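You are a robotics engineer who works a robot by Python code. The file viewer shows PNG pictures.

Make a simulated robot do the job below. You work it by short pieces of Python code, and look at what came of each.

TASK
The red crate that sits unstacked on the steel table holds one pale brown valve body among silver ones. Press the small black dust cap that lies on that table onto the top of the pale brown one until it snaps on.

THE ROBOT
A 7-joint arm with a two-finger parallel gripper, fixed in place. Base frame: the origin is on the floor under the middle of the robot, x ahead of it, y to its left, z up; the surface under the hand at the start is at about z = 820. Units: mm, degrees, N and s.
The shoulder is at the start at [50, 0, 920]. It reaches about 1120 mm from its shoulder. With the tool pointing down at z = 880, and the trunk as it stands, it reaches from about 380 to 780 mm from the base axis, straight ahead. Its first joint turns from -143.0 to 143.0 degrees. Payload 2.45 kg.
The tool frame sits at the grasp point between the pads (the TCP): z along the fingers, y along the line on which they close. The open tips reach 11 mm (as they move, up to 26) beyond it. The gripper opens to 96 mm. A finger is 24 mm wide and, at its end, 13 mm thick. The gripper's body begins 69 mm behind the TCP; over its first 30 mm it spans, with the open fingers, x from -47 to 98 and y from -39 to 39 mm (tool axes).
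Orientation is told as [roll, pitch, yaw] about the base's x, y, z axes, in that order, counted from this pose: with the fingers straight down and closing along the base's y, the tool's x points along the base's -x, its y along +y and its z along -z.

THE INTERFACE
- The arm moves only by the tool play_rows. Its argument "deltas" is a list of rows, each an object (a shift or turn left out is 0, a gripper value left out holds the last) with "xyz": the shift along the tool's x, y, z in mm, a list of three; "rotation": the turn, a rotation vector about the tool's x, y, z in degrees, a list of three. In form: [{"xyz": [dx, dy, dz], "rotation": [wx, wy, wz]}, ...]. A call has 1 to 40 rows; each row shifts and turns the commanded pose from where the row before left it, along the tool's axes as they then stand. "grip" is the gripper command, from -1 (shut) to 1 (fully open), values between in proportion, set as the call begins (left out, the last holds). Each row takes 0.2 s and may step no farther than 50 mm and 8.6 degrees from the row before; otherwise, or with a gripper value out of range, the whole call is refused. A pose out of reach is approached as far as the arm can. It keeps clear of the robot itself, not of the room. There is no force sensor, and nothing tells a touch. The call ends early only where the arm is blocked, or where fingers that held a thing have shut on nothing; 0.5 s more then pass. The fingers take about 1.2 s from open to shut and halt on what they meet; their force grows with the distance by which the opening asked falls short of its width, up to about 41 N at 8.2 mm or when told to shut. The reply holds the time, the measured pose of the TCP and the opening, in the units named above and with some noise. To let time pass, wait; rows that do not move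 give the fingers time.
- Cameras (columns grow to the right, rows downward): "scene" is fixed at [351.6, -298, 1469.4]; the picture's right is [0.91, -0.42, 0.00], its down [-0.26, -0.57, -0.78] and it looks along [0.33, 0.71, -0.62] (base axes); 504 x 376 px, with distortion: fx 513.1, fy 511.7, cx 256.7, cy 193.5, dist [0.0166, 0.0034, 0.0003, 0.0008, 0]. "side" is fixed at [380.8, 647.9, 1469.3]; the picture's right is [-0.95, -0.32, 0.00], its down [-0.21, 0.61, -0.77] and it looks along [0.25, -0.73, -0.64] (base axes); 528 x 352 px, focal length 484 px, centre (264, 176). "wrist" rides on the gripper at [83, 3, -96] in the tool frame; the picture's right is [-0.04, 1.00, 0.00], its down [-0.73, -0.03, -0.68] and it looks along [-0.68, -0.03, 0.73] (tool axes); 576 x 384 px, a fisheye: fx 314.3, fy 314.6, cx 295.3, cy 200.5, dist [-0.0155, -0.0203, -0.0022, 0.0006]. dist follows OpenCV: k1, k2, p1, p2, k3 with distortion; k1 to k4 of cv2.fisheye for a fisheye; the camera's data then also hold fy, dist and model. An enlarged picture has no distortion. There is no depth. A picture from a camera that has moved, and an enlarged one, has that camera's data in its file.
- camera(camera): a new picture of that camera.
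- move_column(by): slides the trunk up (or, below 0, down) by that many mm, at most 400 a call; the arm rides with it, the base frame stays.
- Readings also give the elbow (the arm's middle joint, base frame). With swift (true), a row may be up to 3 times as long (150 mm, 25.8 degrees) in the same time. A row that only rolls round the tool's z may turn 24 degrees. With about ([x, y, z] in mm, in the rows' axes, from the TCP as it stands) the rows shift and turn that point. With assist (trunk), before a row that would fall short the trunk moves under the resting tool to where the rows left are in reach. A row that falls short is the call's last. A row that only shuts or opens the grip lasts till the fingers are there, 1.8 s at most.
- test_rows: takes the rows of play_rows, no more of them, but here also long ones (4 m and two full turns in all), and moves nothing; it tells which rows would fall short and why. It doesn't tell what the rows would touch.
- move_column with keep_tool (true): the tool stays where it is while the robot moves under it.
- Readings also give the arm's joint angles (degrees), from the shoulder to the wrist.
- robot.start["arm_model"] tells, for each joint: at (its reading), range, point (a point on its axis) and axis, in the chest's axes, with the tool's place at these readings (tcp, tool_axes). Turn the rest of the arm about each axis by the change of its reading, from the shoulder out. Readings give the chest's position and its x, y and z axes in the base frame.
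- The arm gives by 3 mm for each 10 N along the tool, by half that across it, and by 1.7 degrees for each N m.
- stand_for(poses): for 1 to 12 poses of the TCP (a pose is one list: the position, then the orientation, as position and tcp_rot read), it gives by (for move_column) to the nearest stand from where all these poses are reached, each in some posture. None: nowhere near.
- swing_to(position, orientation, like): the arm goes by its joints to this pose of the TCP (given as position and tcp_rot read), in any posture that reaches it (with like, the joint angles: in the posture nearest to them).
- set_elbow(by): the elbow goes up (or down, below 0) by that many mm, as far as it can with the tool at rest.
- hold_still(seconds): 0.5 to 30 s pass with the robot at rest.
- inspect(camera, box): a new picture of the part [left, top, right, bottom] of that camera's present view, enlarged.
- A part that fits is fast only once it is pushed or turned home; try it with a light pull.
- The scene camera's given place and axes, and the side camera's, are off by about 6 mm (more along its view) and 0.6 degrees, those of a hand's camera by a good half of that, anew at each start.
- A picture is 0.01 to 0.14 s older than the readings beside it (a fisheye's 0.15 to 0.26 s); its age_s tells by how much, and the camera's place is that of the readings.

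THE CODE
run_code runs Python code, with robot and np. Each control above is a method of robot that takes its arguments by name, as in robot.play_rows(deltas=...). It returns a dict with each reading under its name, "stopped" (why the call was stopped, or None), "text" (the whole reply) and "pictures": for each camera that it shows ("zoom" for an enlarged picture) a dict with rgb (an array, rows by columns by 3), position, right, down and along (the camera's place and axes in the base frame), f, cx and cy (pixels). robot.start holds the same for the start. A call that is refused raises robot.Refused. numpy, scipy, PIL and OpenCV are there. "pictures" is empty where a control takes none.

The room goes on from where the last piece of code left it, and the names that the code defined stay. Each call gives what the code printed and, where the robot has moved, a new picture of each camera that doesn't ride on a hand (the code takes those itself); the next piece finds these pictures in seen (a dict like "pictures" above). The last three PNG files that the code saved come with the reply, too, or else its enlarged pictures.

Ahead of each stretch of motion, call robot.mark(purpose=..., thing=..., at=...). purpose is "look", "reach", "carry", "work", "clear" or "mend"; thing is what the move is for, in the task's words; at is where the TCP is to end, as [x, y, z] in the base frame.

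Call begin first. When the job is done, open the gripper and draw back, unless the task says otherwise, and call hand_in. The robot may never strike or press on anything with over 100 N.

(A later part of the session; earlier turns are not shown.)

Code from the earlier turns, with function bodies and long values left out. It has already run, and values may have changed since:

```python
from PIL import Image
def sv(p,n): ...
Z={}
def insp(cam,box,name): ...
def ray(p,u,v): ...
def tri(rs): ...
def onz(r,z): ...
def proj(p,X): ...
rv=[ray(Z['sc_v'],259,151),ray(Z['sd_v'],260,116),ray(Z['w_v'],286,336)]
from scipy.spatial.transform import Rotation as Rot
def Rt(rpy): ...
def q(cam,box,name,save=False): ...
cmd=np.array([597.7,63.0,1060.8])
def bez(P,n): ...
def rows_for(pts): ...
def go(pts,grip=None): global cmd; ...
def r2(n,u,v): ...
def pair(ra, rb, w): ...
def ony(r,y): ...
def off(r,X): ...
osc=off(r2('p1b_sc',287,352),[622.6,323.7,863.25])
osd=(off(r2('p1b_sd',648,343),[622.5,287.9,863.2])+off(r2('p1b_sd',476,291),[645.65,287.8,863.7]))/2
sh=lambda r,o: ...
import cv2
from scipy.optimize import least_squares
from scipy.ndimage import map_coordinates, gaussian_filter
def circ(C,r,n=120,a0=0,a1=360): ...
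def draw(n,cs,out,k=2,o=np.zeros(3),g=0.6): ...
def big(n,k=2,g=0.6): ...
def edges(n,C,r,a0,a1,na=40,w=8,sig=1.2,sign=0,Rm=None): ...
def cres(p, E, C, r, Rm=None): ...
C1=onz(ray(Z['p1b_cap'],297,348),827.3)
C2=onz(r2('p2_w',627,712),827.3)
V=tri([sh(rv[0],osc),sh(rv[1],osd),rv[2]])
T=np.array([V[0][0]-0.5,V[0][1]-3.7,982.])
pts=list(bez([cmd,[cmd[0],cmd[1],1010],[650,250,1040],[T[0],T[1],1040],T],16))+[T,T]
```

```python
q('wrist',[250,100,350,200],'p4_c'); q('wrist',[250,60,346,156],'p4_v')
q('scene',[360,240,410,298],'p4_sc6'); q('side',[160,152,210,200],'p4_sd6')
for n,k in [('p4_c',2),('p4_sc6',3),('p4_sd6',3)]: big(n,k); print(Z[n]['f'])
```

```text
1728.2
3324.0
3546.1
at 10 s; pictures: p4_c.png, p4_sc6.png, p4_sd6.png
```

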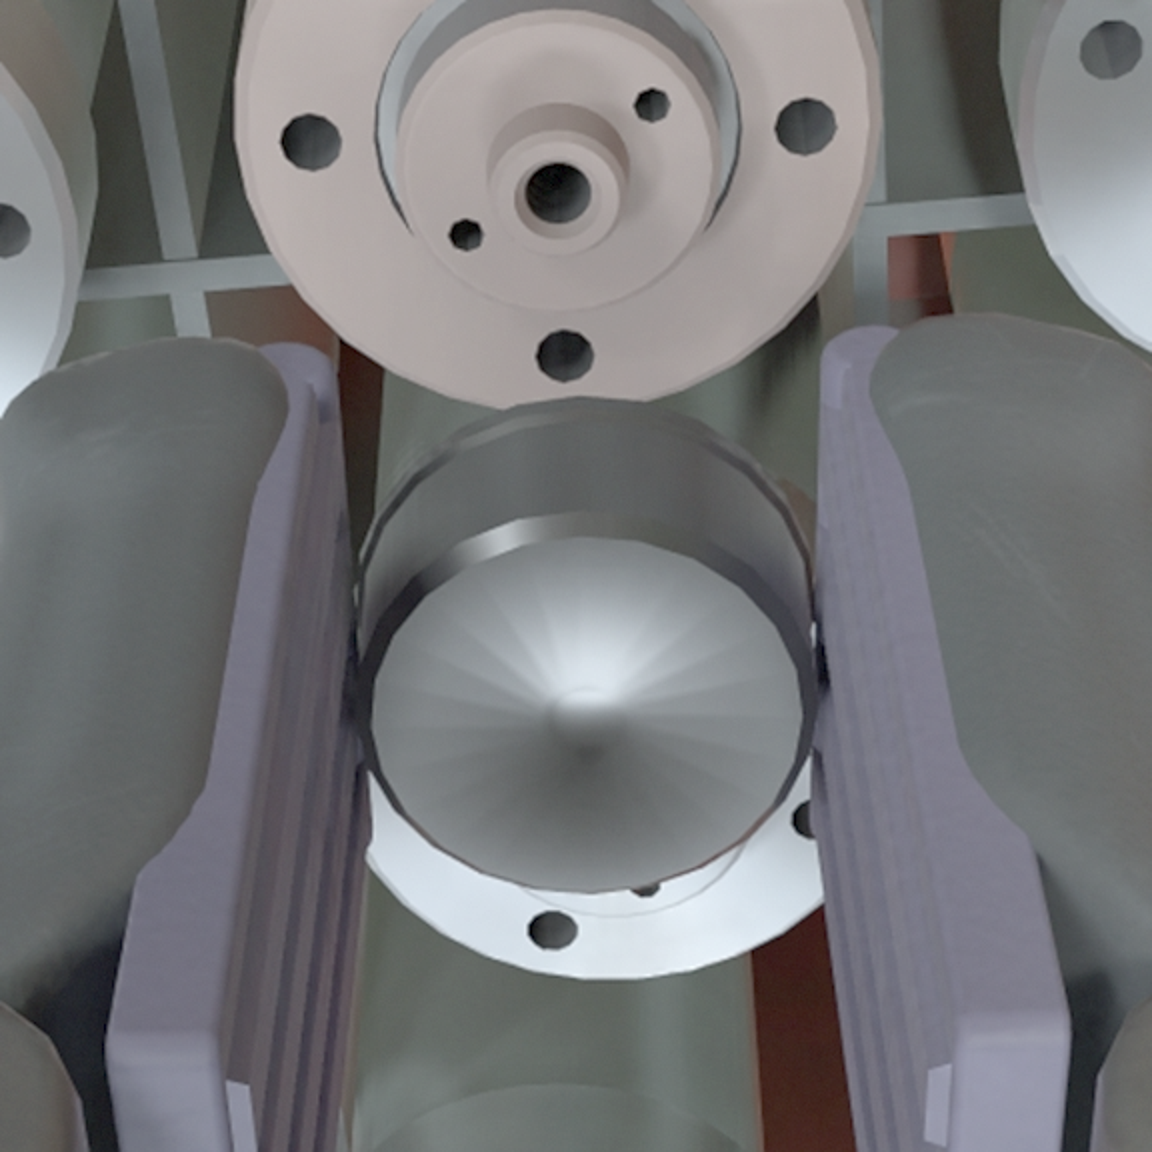

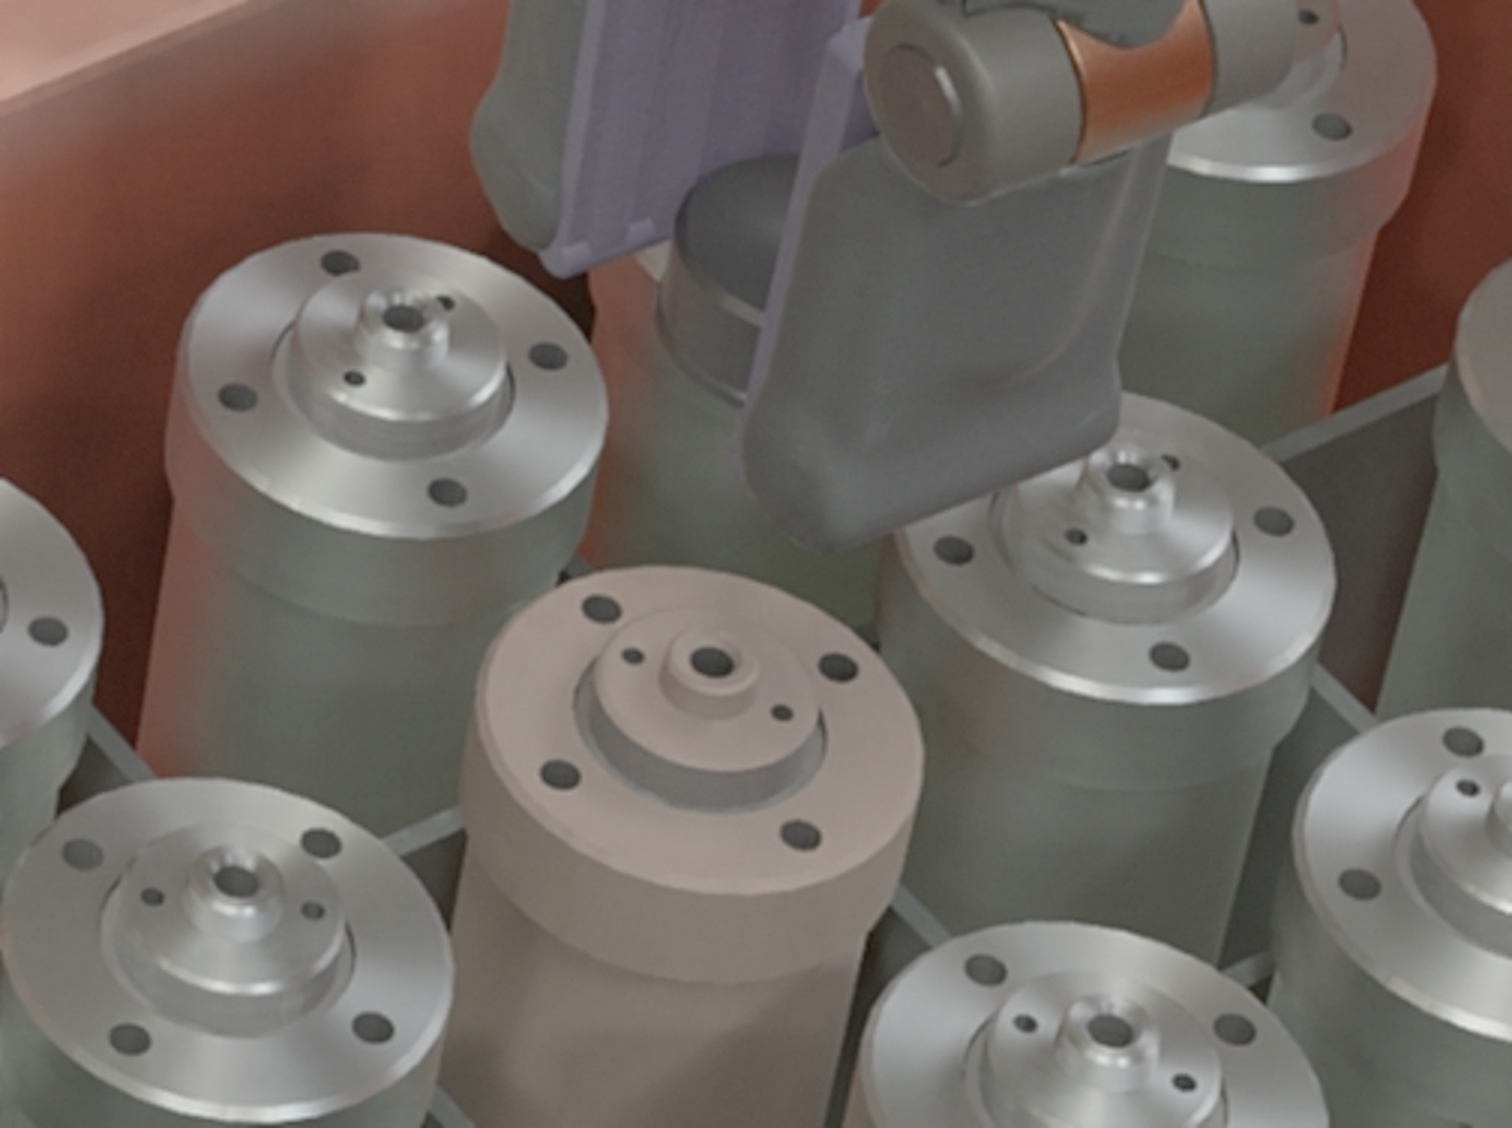

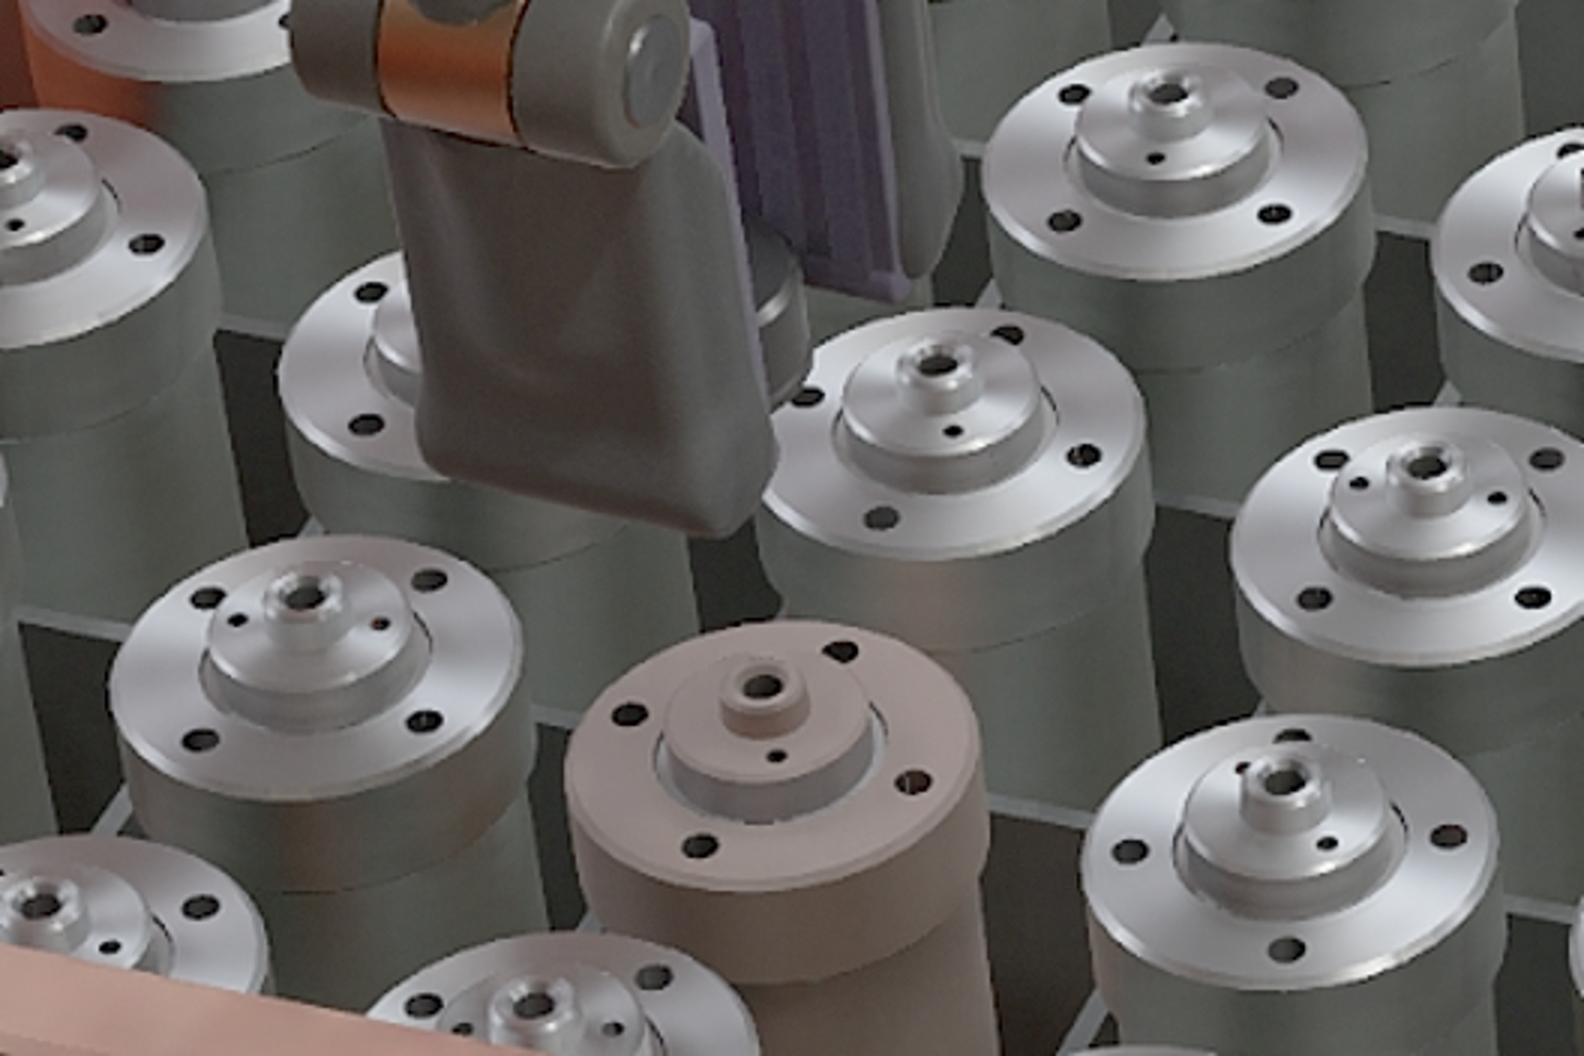

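```python
tiles={'w4':[],'sc':[],'sd':[],'w0':['w_v','p0_t4','p0_t5','p0_t6','p0_t7']}
for i,b in enumerate([[250,60,346,156],[160,70,256,166],[340,60,436,156],[240,0,336,96],[340,0,436,96],[140,0,236,96],[80,80,176,176],[60,10,156,106],[150,140,246,236],[340,130,436,226]]):
    q('wrist',b,f'p4_t{i}'); tiles['w4'].append(f'p4_t{i}')
for i,b in enumerate([[340,250,424,313],[290,260,374,323],[350,295,434,358],[400,245,484,308],[290,305,374,368]]):
    q('scene',b,f'sc_t{i}'); tiles['sc'].append(f'sc_t{i}')
for i,b in enumerate([[130,155,218,213],[190,155,278,213],[190,110,278,168]]):
    q('side',b,f'sd_t{i}'); tiles['sd'].append(f'sd_t{i}')
tiles['sc'].append('sc_v');tiles['sd'].append('sd_v')
def holes(n,z=914.5):
    p=Z[n]; g=(p['rgb'].astype(float).mean(2)); g=gaussian_filter(g,0.6)
    X=onz(ray(p,g.shape[1]/2,g.shape[0]/2),z); s=p['f']/((X-p['position'])@p['along'])
    k=int(s*5.5)|1; bg=cv2.morphologyEx(g.astype('float32'),cv2.MORPH_CLOSE,cv2.getStructuringElement(cv2.MORPH_ELLIPSE,(k,k)))
    m=(g<0.66*bg).astype('uint8'); cs,_=cv2.findContours(m,cv2.RETR_LIST,cv2.CHAIN_APPROX_NONE); out=[]
    for c in cs:
        if len(c)<12 or len(c)>300: continue
        c=c[:,0].astype(float)
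        if c.min()<2 or c[:,0].max()>g.shape[1]-3 or c[:,1].max()>g.shape[0]-3: continue
        P=np.array([onz(ray(p,*uv),z)[:2] for uv in c])
        def cf(P):
            a=np.linalg.lstsq(np.c_[2*(P-P.mean(0)),np.ones(len(P))],((P-P.mean(0))**2).sum(1),rcond=None)[0]; c0=a[:2]+P.mean(0); rr=np.linalg.norm(P-c0,axis=1); return c0,rr
        c0,rr=cf(P)
        if 0.6<rr.mean()<2.0 and rr.std()<0.14:
            E=edges(n,[*c0,z],rr.mean()+.08,0,350,36,w=3,sig=0.7,sign=1)
            if len(E)<28: continue
            c0,rr=cf(np.array([onz(ray(p,*uv),z)[:2] for uv in E]))
            if rr.std()<0.08: out.append((c0,rr.mean(),ray(p,*proj(p,[*c0,z]))))
    return out
H={k:sum([holes(n) for n in v],[]) for k,v in tiles.items()}
im=np.full((1200,1300,3),255,'uint8')
for (k,v),col in zip(H.items(),[(255,0,0),(0,160,0),(0,0,255),(0,0,0)]):
    print(k,len(v))
    for c,r_,_ in v:
        cv2.circle(im,(int((c[1]+90)*5),int((c[0]-590)*5)),int(r_*5),col,1)
        if np.linalg.norm(c-[724,90])<21: print('   ',np.round(c,2),round(r_,2))
Image.fromarray(im).save('a.png')
```

```text
w4 126
    [735.65  90.9 ] 1.53
    [728.36  85.97] 0.88
    [722.86  78.3 ] 1.54
    [723.04 103.6 ] 1.55
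    [721.55  95.79] 0.89
    [710.26  91.01] 1.55
    [710.23  90.98] 1.54
sc 183
    [726.15  73.94] 1.47
    [713.49  86.24] 1.45
    [732.04  84.45] 0.78
    [738.57  86.48] 1.43
    [725.31  93.8 ] 0.77
    [730.32  90.81] 1.55
    [725.93  98.72] 1.45
    [726.16  73.91] 1.49
    [713.51  86.18] 1.48
    [732.07  84.39] 0.81
    [738.59  86.42] 1.48
    [730.32  90.76] 1.59
    [725.32  93.75] 0.82
    [725.94  98.72] 1.48
sd 132
    [719.74 102.1 ] 1.45
    [707.23  89.69] 1.45
    [718.74  90.37] 0.77
    [732.17  89.63] 1.45
    [719.66 102.1 ] 1.47
    [707.14  89.73] 1.46
    [718.73  90.41] 0.78
    [732.09  89.69] 1.43
w0 153
    [729.67  86.12] 0.85
    [728.45  91.18] 1.66
    [722.96  95.82] 0.84
    [722.72  77.98] 1.52
    [722.97 103.24] 1.52
    [710.15  90.65] 1.52
    [710.02  90.59] 1.51
    [735.56  90.51] 1.46
    [729.61  86.08] 0.84
    [728.38  91.14] 1.64
    [722.9   95.76] 0.85
    [722.67  77.95] 1.51
    [722.92 103.17] 1.51
    [710.11  90.61] 1.52
at 10 s; pictures: a.png
```

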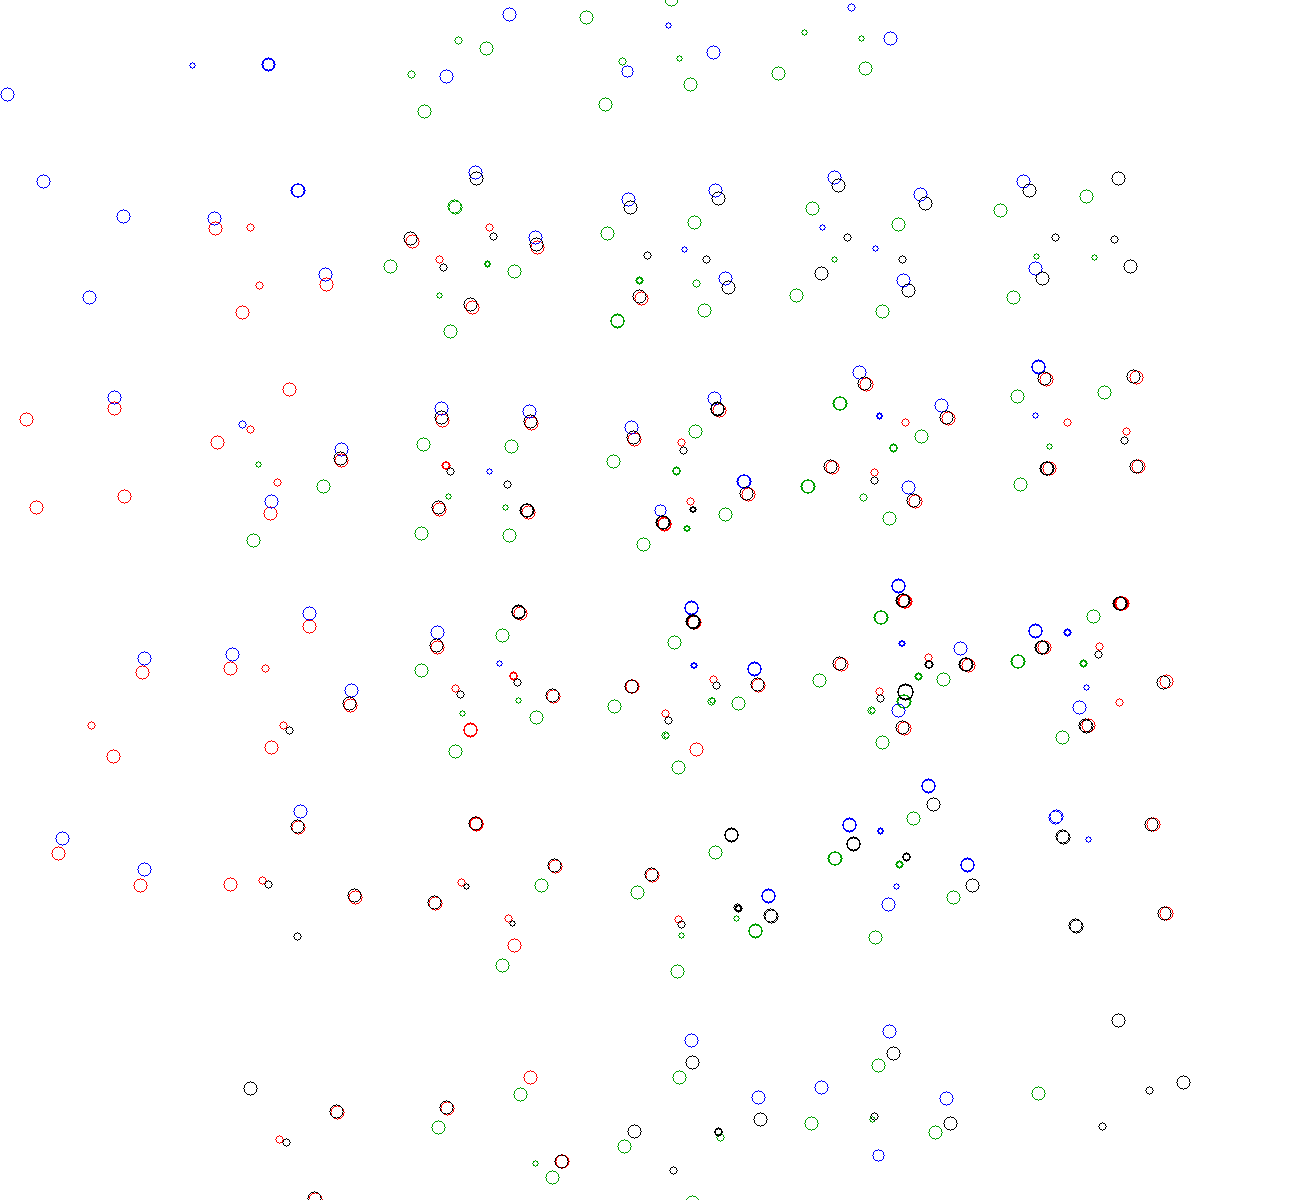

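```python
ZF=914.5
shift={'w4':[0,0],'w0':[.1,.3],'sc':[-3.3,4.4],'sd':[2.6,.8]}
pts3=[];obs=[]
for ci,k in enumerate(['w4','w0','sc','sd']):
    for c,r_,ry in H[k]:
        if not 1.3<r_<(1.53 if k in('sc','sd') else 1.6): continue
        c2=c+shift[k]; d=[np.linalg.norm(c2-p) for p in pts3]
        if d and min(d)<2.2: j=int(np.argmin(d))
        else: pts3.append(c2); j=len(pts3)-1
        obs.append((ci,j,ry[1]))
ncam={j:len({o[0] for o in obs if o[1]==j}) for j in range(len(pts3))}
keep=[j for j in ncam if ncam[j]>1]; idx={j:i for i,j in enumerate(keep)}
obs=[(c,idx[j],d) for c,j,d in obs if j in idx]; P0=np.array([pts3[j] for j in keep])
oc=np.array([o[0] for o in obs]);oj=np.array([o[1] for o in obs]);od=np.array([o[2] for o in obs])
O=np.array([Z[tiles[k][0]]['position'] for k in ['w4','w0','sc','sd']])
def resid(x,full=True):
    cam=x[:24].reshape(4,6);P=np.c_[x[24:].reshape(-1,2),np.full(len(P0),ZF)]
    d=Rot.from_rotvec(np.radians(cam[oc,3:])).apply(od); v=P[oj]-(O+cam[:,:3])[oc]
    e=v-d*(v*d).sum(1)[:,None]
    if not full: return e
    pr=np.r_[cam[0,:3]/2,(cam[1,:3]-cam[0,:3])/1.5,cam[2,:3]/6,cam[3,:3]/6,cam[0,3:]/.4,(cam[1,3:]-cam[0,3:])/.15,cam[2,3:]/.6,cam[3,3:]/.6]
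    return np.r_[e.ravel()/0.04,pr]
s=least_squares(resid,np.r_[np.zeros(24),P0.ravel()],loss='soft_l1')
cam=s.x[:24].reshape(4,6);PH=s.x[24:].reshape(-1,2);print(np.round(cam,2),len(obs),len(PH))
e=np.linalg.norm(resid(s.x,False),axis=1);print([np.round(np.median(e[oc==i]),3) for i in range(4)],e.max())
cov=np.linalg.inv(s.jac.T@s.jac);print(np.round(np.sqrt(np.diag(cov))[:24].reshape(4,6),2))
hb=PH[np.linalg.norm(PH-[723,91],axis=1)<15];print(hb); VC=np.r_[hb.mean(0),ZF];print(VC,np.linalg.norm(hb-VC[:2],axis=1))
def corr(n,c):
    p=dict(Z[n]);R=Rot.from_rotvec(np.radians(c[3:]))
    p['position']=p['position']+c[:3]
    for k in('right','down','along'):p[k]=R.apply(p[k])
    Z[n+'*']=p;return p
for n,i in [('p4_c',0),('p4_v',0),('p4_w',0),('w_cap',1),('w_v',1),('sc_cap',2),('p4_sc6',2),('sc_v',2),('sd_cap',3),('p4_sd6',3),('sd_v',3)]: corr(n,cam[i])
Ct=tri([ray(Z['sc_cap*'],253.5,173),ray(Z['sd_cap*'],262,157),ray(Z['w_cap*'],269,326)]);print(Ct)
```

```text
[[-0.02 -0.1  -2.32 -0.35  0.32  0.24]
 [ 2.79  0.7  -1.65 -0.39  0.45  0.23]
 [-0.91  1.6  -0.54  0.44  0.53 -0.2 ]
 [ 1.14 -0.66 -2.95 -0.14  0.02  0.12]] 379 94
[np.float64(0.016), np.float64(0.034), np.float64(0.021), np.float64(0.026)] 0.1131184485615639
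[[1.84 1.84 0.87 0.02 0.03 0.26]
 [1.87 1.87 1.29 0.02 0.02 0.26]
 [2.89 3.04 2.98 0.02 0.02 0.26]
 [3.24 3.55 2.97 0.02 0.02 0.26]]
[[733.0740683   90.18182415]
 [720.64423286  77.75174269]
 [720.63284357 102.61260324]
 [708.19212844  90.18561292]]
[720.63581829  90.18294575 914.5       ] [12.43825006 12.43120591 12.42965785 12.44369014]
(array([628.76801114, 300.55332121, 828.86521828]), [array([-0.1,  0.1,  0. ]), array([0., 0., 0.]), array([ 0.1, -0.1, -0.1])])
at 10 s; pictures: none, as the robot has not moved
```

```python
C=Ct[0].copy()
# cap size from table views: top-face edge (bright->dark outward) in the side view, silhouettes in all
def fitcap_table():
    x=np.r_[C,8.75,9.42,.7,9.75,8.8]
    for it in range(3):
        c=x[:3];Es=[]
        Es.append(('sd_cap*',0,edges('sd_cap*',c,x[3],0,355,60,w=2.5,sig=.6,sign=-1)))
        Es.append(('sd_cap*',1,edges('sd_cap*',c-[0,0,x[5]],x[4],215,395,40,w=2.5,sig=.6,sign=1)))
        Es.append(('sd_cap*',2,edges('sd_cap*',c-[0,0,x[7]],x[6],55,195,40,w=2.5,sig=.6,sign=1)))
        Es.append(('sc_cap*',1,edges('sc_cap*',c-[0,0,x[5]],x[4],-20,150,40,w=2.5,sig=.6,sign=1)))
        Es.append(('sc_cap*',2,edges('sc_cap*',c-[0,0,x[7]],x[6],175,315,40,w=2.5,sig=.6,sign=1)))
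        Es.append(('w_cap*',1,edges('w_cap*',c-[0,0,x[5]],x[4],-20,150,40,w=3,sig=.6,sign=1)))
        Es.append(('w_cap*',2,edges('w_cap*',c-[0,0,x[7]],x[6],175,315,40,w=3,sig=.6,sign=1)))
        def f(x):
            cc=[(x[:3],x[3]),(x[:3]-[0,0,x[5]],x[4]),(x[:3]-[0,0,x[7]],x[6])]
            return np.r_[np.concatenate([cres(Z[n],E,*cc[k]) for n,k,E in Es]),(x[5]-.7)*10]
        s=least_squares(f,x,loss='soft_l1',f_scale=.4);x=s.x
    return x,np.std(s.fun)
xt,e=fitcap_table();print(np.round(xt,3),e)
# held cap from the wrist picture, for given side radius
def fitheld(n,c0,rs,show=True,lip=True):
    x=np.r_[c0,rs-.65,.7,rs+.33,8.8]
    for it in range(3):
        w=[8,4,3][it];c=x[:3]
        Es=[(0,edges(n,c,x[3],40,135,30,w=w,sig=.8,sign=-1)),(0,edges(n,c,x[3],225,320,30,w=w,sig=.8,sign=-1)),(1,edges(n,c-[0,0,x[4]],rs,-60,60,40,w=w,sig=.8,sign=1))]
        if lip: Es.append((2,edges(n,c-[0,0,x[6]],x[5],110,250,40,w=w,sig=.8,sign=1)))
        def f(x):
            cc=[(x[:3],x[3]),(x[:3]-[0,0,x[4]],rs),(x[:3]-[0,0,x[6]],x[5])]
            return np.r_[np.concatenate([cres(Z[n],E,*cc[k]) for k,E in Es]),(x[4]-.7)*100,(x[3]-rs+.65)*100,(x[5]-rs-.33)*10,(x[6]-8.8)]
        s=least_squares(f,x,loss='soft_l1',f_scale=.5);x=s.x
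    return x,np.std(s.fun)
for rs in [9.35,9.4,9.45,9.5]:
    c0=onz(r2('p4_c*',587,722),Z['p4_c*']['position'][2]-116.5*rs/9.45)
    x,e=fitheld('p4_c*',c0,rs);print(rs,np.round(x,2),e,'rel',np.round(x[:3]-VC,2))
rs=xt[4];x,e=fitheld('p4_c*',c0,rs);xh=x
cs=[(x[:3],x[3]),(x[:3]-[0,0,x[4]],rs),(x[:3]-[0,0,x[6]],x[5]),(VC,9.1),(VC+[0,0,3.6],8.1)]
draw('p4_c*',cs,'a.png');draw('p4_sc6*',cs,'b.png',k=3);draw('p4_sd6*',cs,'c.png',k=3)
```

```text
[6.28829e+02 3.00439e+02 8.28663e+02 8.61600e+00 9.33700e+00 6.19000e-01
 9.65900e+00 8.65800e+00] 0.36692293539736465
9.35 [7.2299e+02 9.1200e+01 9.6199e+02 8.7000e+00 7.0000e-01 9.2800e+00
 9.7100e+00] 0.7203680951807383 rel [ 2.35  1.02 47.49]
9.4 [7.2346e+02 9.1200e+01 9.6132e+02 8.7500e+00 7.0000e-01 9.3400e+00
 9.7400e+00] 0.7125367439276207 rel [ 2.82  1.01 46.82]
9.45 [7.2391e+02 9.1190e+01 9.6067e+02 8.8000e+00 7.0000e-01 9.3900e+00
 9.8100e+00] 0.7190229743836591 rel [ 3.28  1.01 46.17]
9.5 [7.2438e+02 9.1180e+01 9.6001e+02 8.8500e+00 7.0000e-01 9.4500e+00
 9.8600e+00] 0.7139071027558586 rel [ 3.75  1.   45.51]
at 10 s; pictures: a.png, b.png, c.png
```

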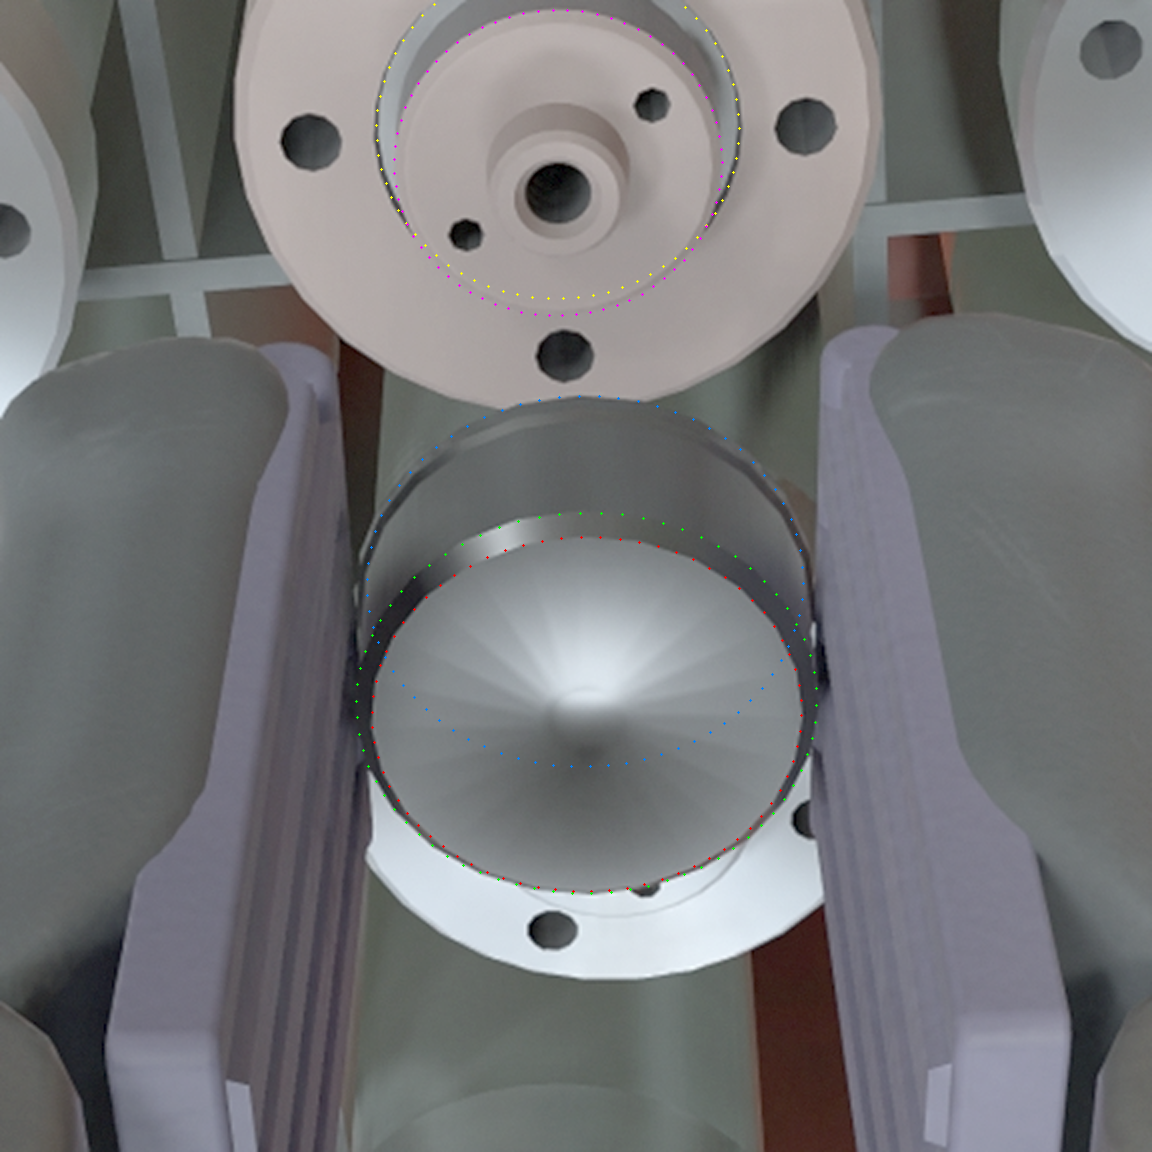

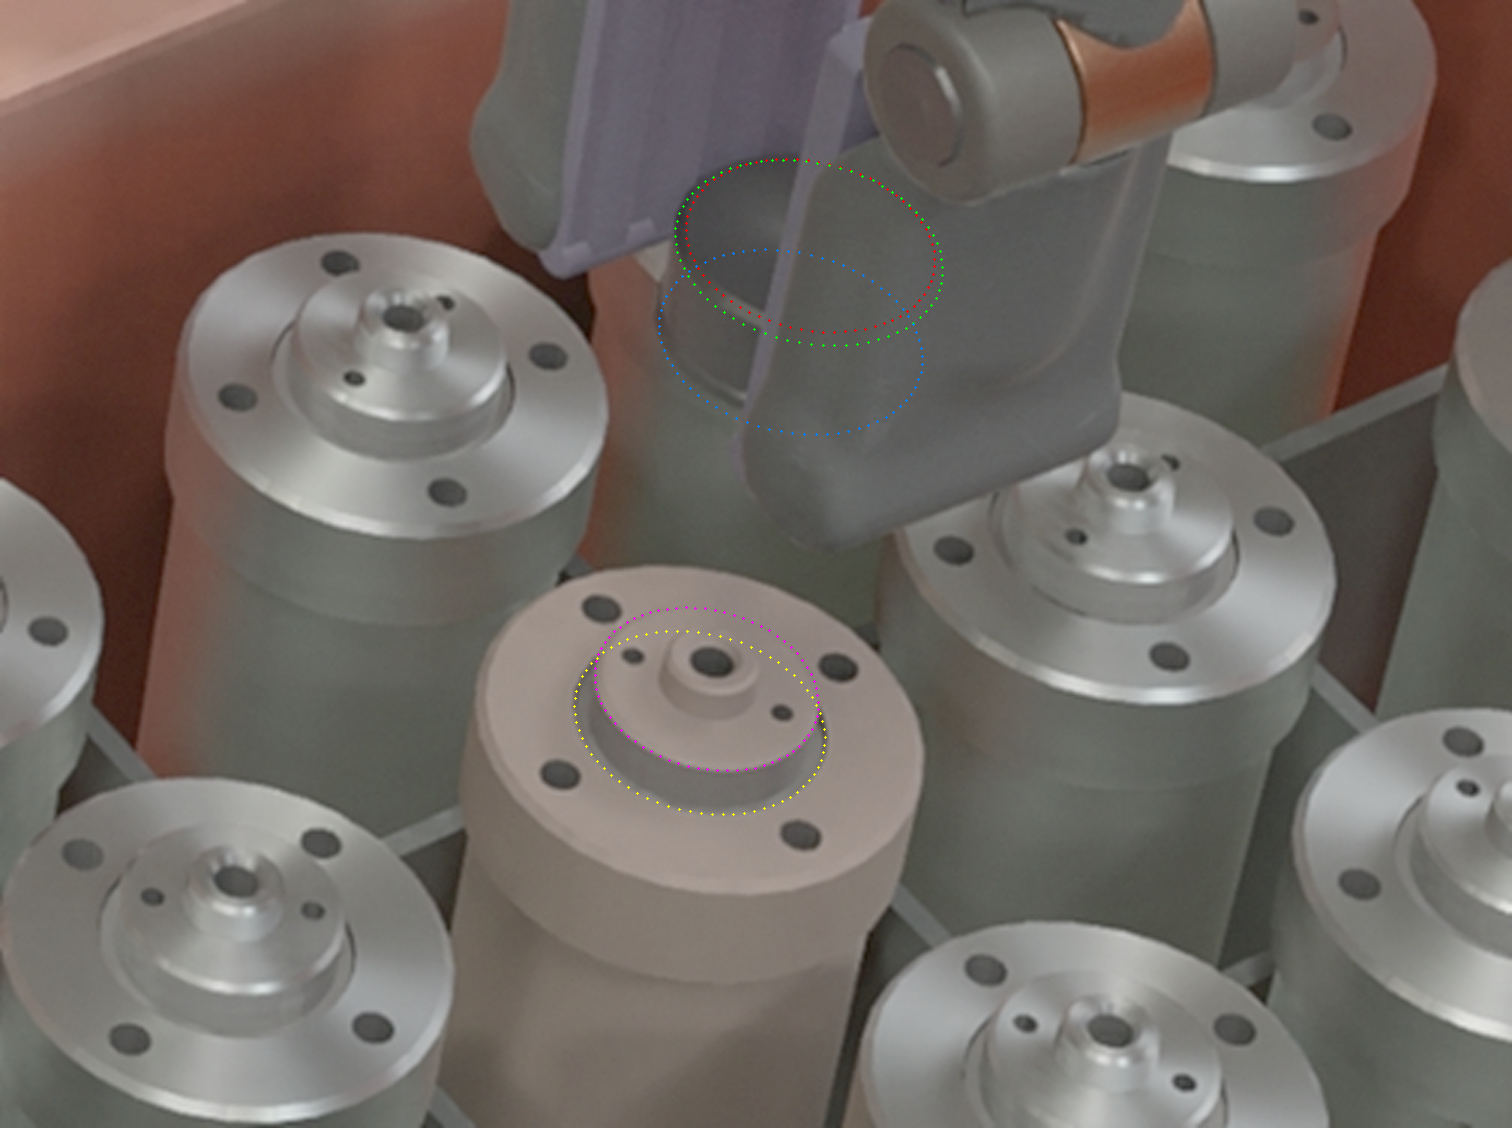

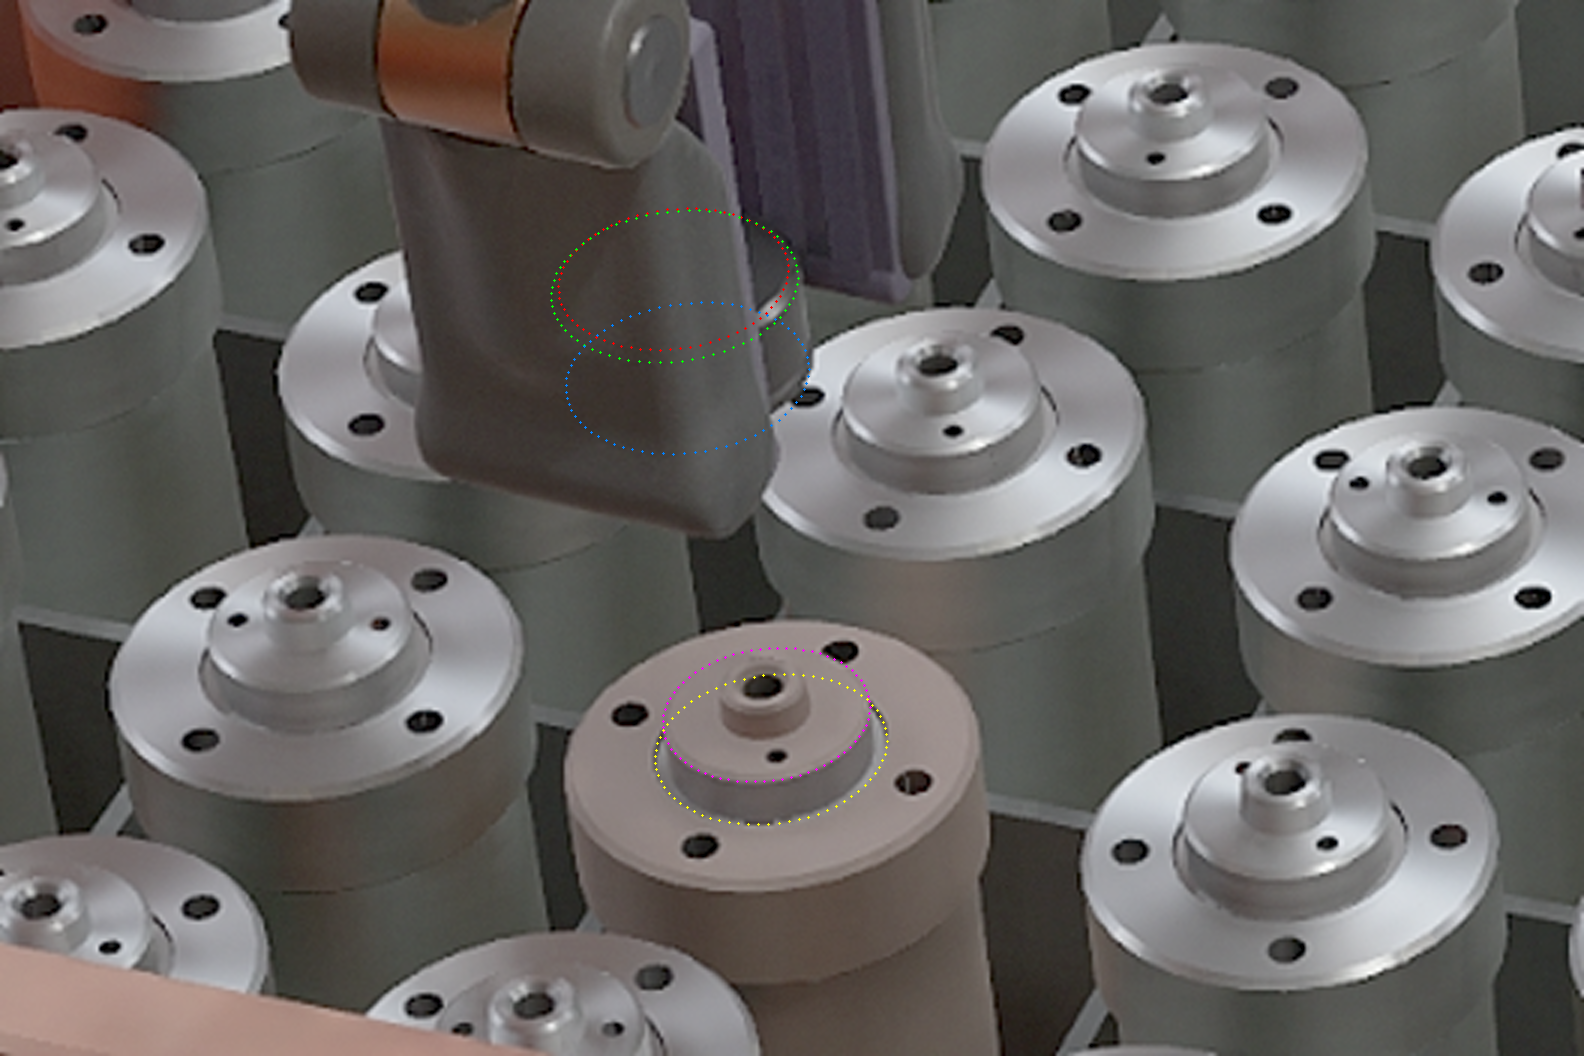

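```python
RS=9.31
def locate(tag,show=True):
    ns=[]
    for i,b in enumerate([[250,100,350,200],[160,70,256,166],[340,60,436,156],[240,20,336,116],[340,0,436,96],[140,0,236,96],[80,100,176,196],[130,130,226,226],[355,120,451,216]]):
        q('wrist',b,f'{tag}_t{i}'); ns.append(f'{tag}_t{i}')
    c=cam[0].copy(); o=Z[ns[0]]['position']
    hs=[h for n in ns for h in holes(n) if 1.35<h[1]<1.62]; D=np.array([h[2][1] for h in hs])
    def bp(c):
        d=Rot.from_rotvec(np.radians(c[3:])).apply(D); oo=o+c[:3]; return (oo+d*((ZF-oo[2])/d[:,2])[:,None])[:,:2]
    for th in [5,1]:
        dd=np.linalg.norm(bp(c)[:,None]-PH[None],axis=2); j=dd.argmin(1); ok=(dd.min(1)<th)&(np.linalg.norm(PH[j]-VC[:2],axis=1)>15)
        s=least_squares(lambda c:(bp(c)-PH[j])[ok].ravel(),c,loss='soft_l1',f_scale=.05);c=s.x
    own=np.linalg.norm(PH[j]-VC[:2],axis=1)<15
    print('cam corr',np.round(c,2),ok.sum(),'rms',round(np.std(s.fun),3),'brown holes shift',np.round((bp(c)-PH[j])[own],2))
    p=corr(ns[0],c); c0=p['position']+np.array([p['right'],p['down'],p['along']]).T@capc
    print('cap (rigid) rel',np.round(c0-VC,2))
    try:
        x,e=fitheld(ns[0]+'*',c0,RS,lip=False); print('cap (fit) rel',np.round(x[:3]-VC,2),e)
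    except Exception as ex: print(ex)
    if show:
        cs=[(c0,RS-.65),(c0-[0,0,.7],RS),(c0-[0,0,8.7],9.63),(VC,9.1)]
        q('scene',[360,250,410,298],tag+'_sc'); q('side',[160,162,210,204],tag+'_sd'); corr(tag+'_sc',cam[2]);corr(tag+'_sd',cam[3])
        draw(ns[0]+'*',cs,'a.png');draw(tag+'_sc*',cs,'b.png');draw(tag+'_sd*',cs,'c.png')
    return c0-VC
x,e=fitheld('p4_c*',xh[:3],RS,lip=False);p=Z['p4_c*'];capc=np.array([p['right'],p['down'],p['along']])@(x[:3]-p['position']);rel=x[:3]-VC;print(rel)
T=cmd+np.array([-rel[0],-rel[1],-29.5])
pts=list(bez([cmd,[T[0],T[1],cmd[2]-10],[T[0],T[1],cmd[2]-18],T],6))+[T,T]
r=go(pts)
rel=locate('p5')
```

```text
[ 1.97488427  1.025226   48.02010473]
cmd [720.64520494  86.82428333 952.5       ]
time_s: 11.6
position: [720.6, 88.0, 950.9]
tcp_rot: [0.0, 0.1, 0.0]
width: 20.7
joint angles: [11.1, 20.6, -12.5, 6.7, 11.5, 29.7, 11.1]
elbow: [497.6, 48.0, 1262.9]
joints allow a turn about the tool's z of: [160.0, -190.0]
trunk travel left (down, up): [-580.0, 60.0]
chest position: [-0.1, -0.1, 1005.2]
chest axes: [[1.0, 0.0, -0.0001], [0.0, 1.0, -0.0001], [0.0001, 0.0001, 1.0]]
cam corr [-0.28 -0.17 -1.08 -0.33  0.33  0.23] 49 rms 0.027 brown holes shift [[-0.   -0.01]]
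cap (rigid) rel [-1.43  0.75 17.54]
cap (fit) rel [-1.41  0.74 17.51] 0.3088974535295593
at 12 s; pictures: scene, side, a.png, b.png, c.png
```

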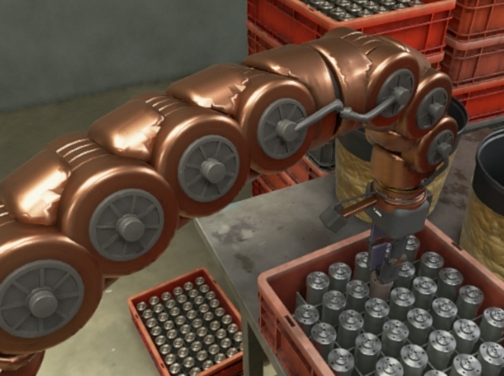

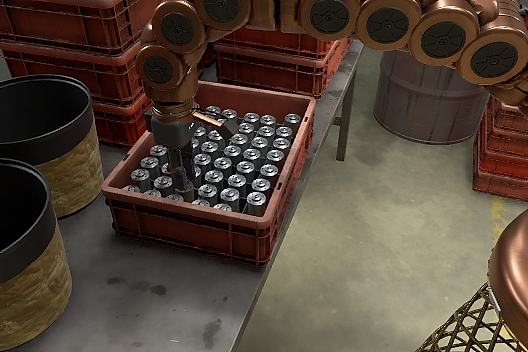

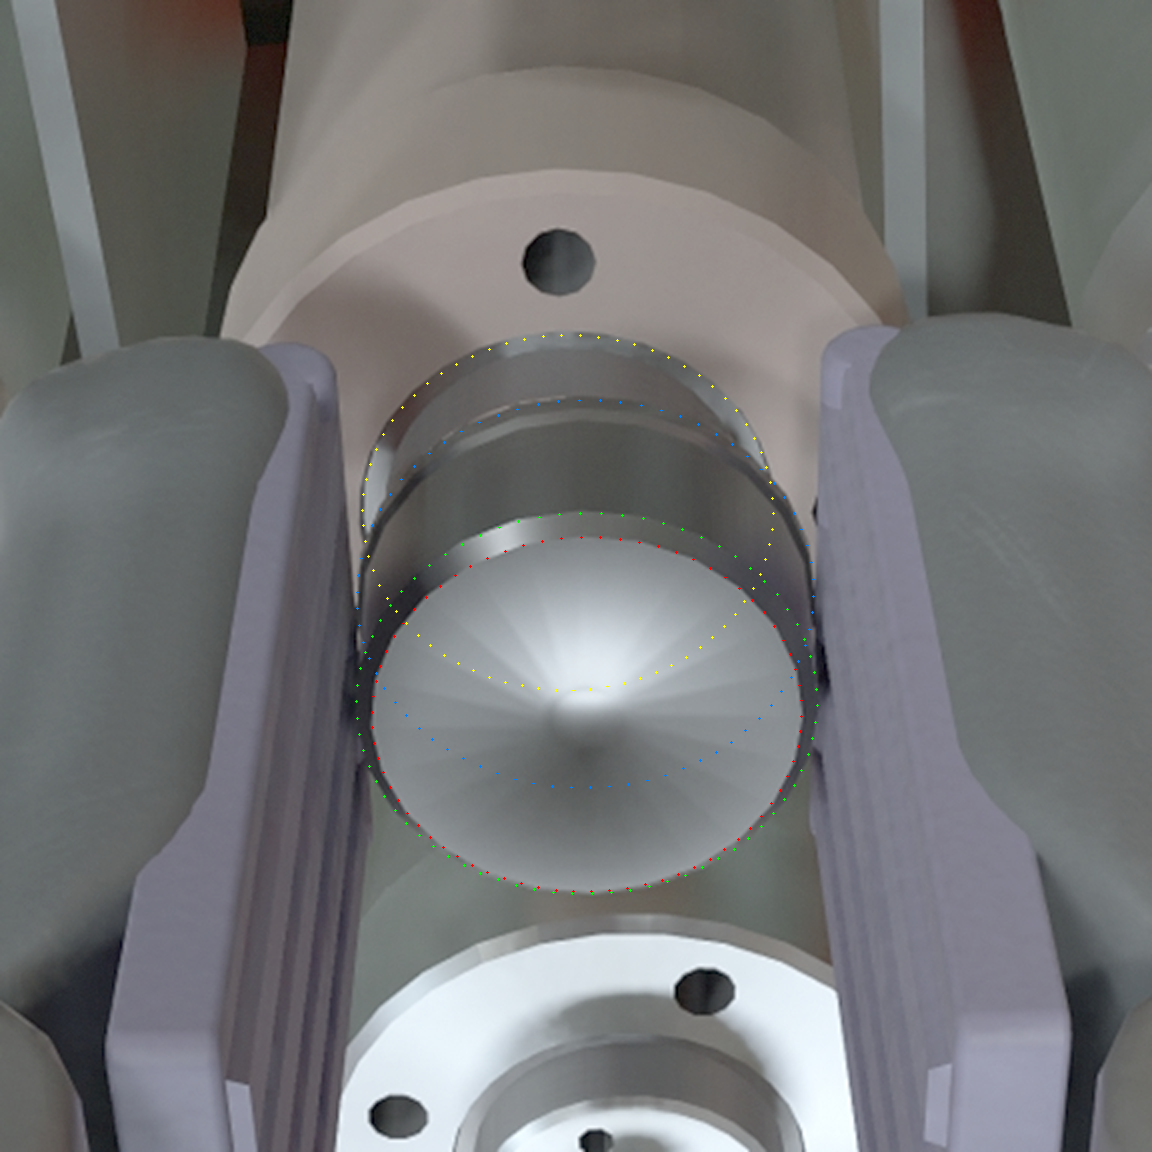

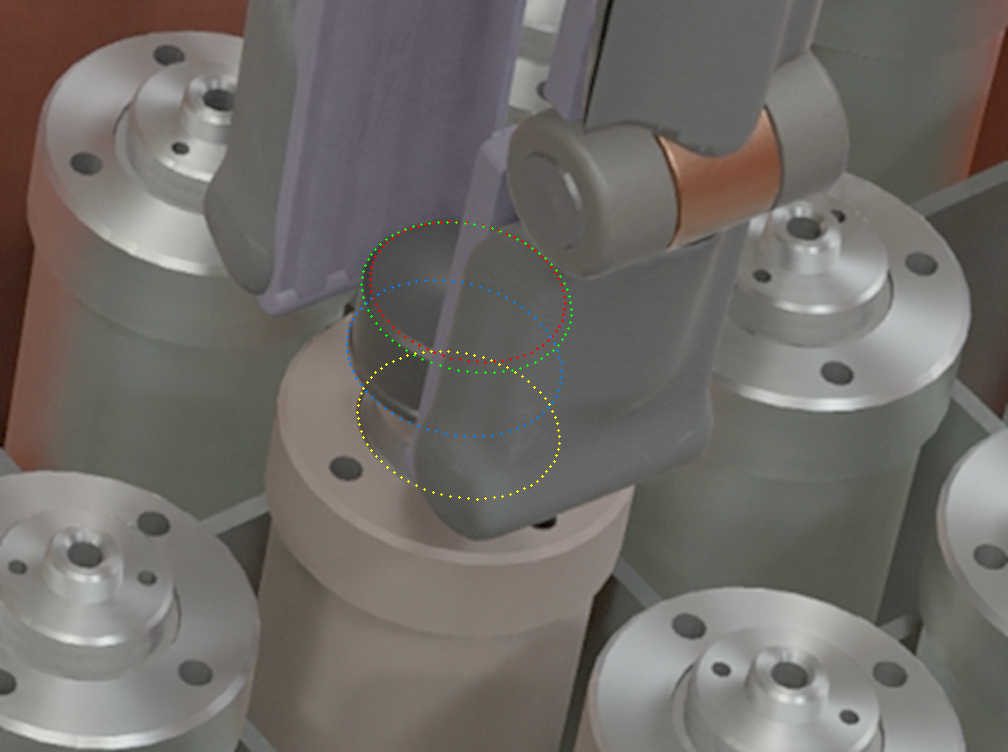

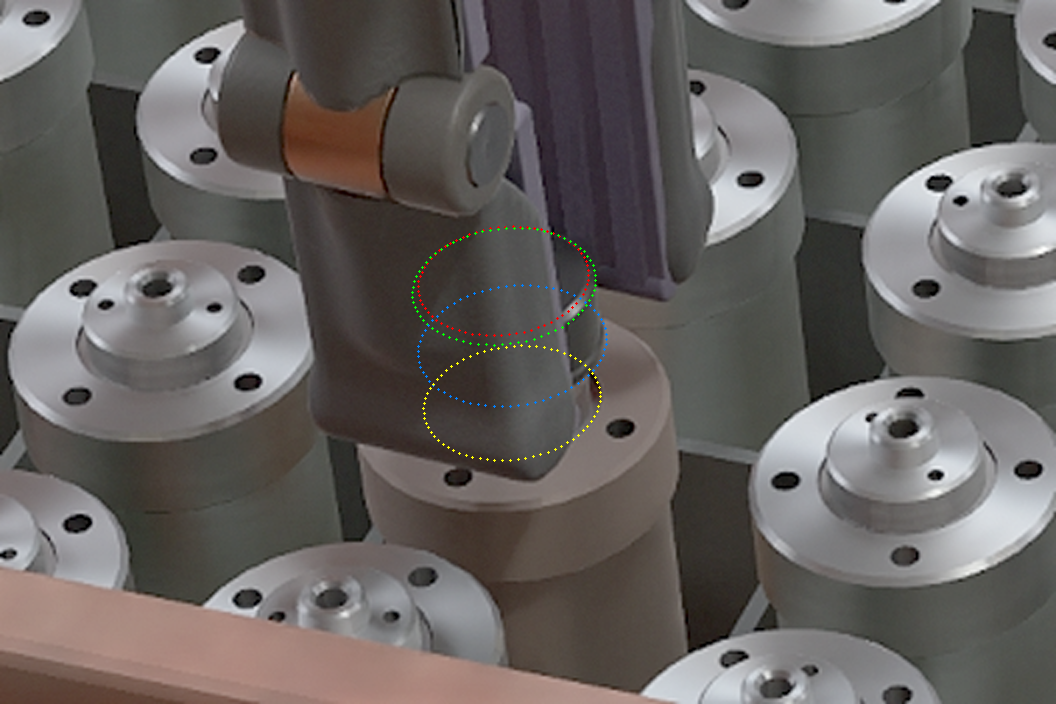

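```python
d=np.array([1.42,-0.75,-3.0]);T=cmd+d
r=go([cmd+d*[.6,.6,.4],T,T,T])
rel=locate('p6')
```

```text
cmd [722.06520494  86.07428333 949.5       ]
time_s: 12.5
position: [722.9, 86.8, 948.5]
tcp_rot: [0.0, 0.1, 0.0]
width: 20.7
joint angles: [11.1, 20.9, -12.4, 6.5, 11.2, 29.8, 11.1]
elbow: [501.5, 43.4, 1260.5]
joints allow a turn about the tool's z of: [160.0, -190.0]
trunk travel left (down, up): [-580.0, 60.0]
chest position: [-0.1, -0.1, 1005.2]
chest axes: [[1.0, 0.0, -0.0001], [0.0, 1.0, -0.0001], [0.0001, 0.0001, 1.0]]
cam corr [ 0.22  0.36 -2.1  -0.33  0.36  0.33] 51 rms 0.026 brown holes shift [[-0.   -0.01]]
cap (rigid) rel [ 1.32 -0.06 14.95]
cap (fit) rel [ 1.32 -0.07 14.96] 0.4132612139851743
at 13 s; pictures: scene, side, a.png, b.png, c.png
```

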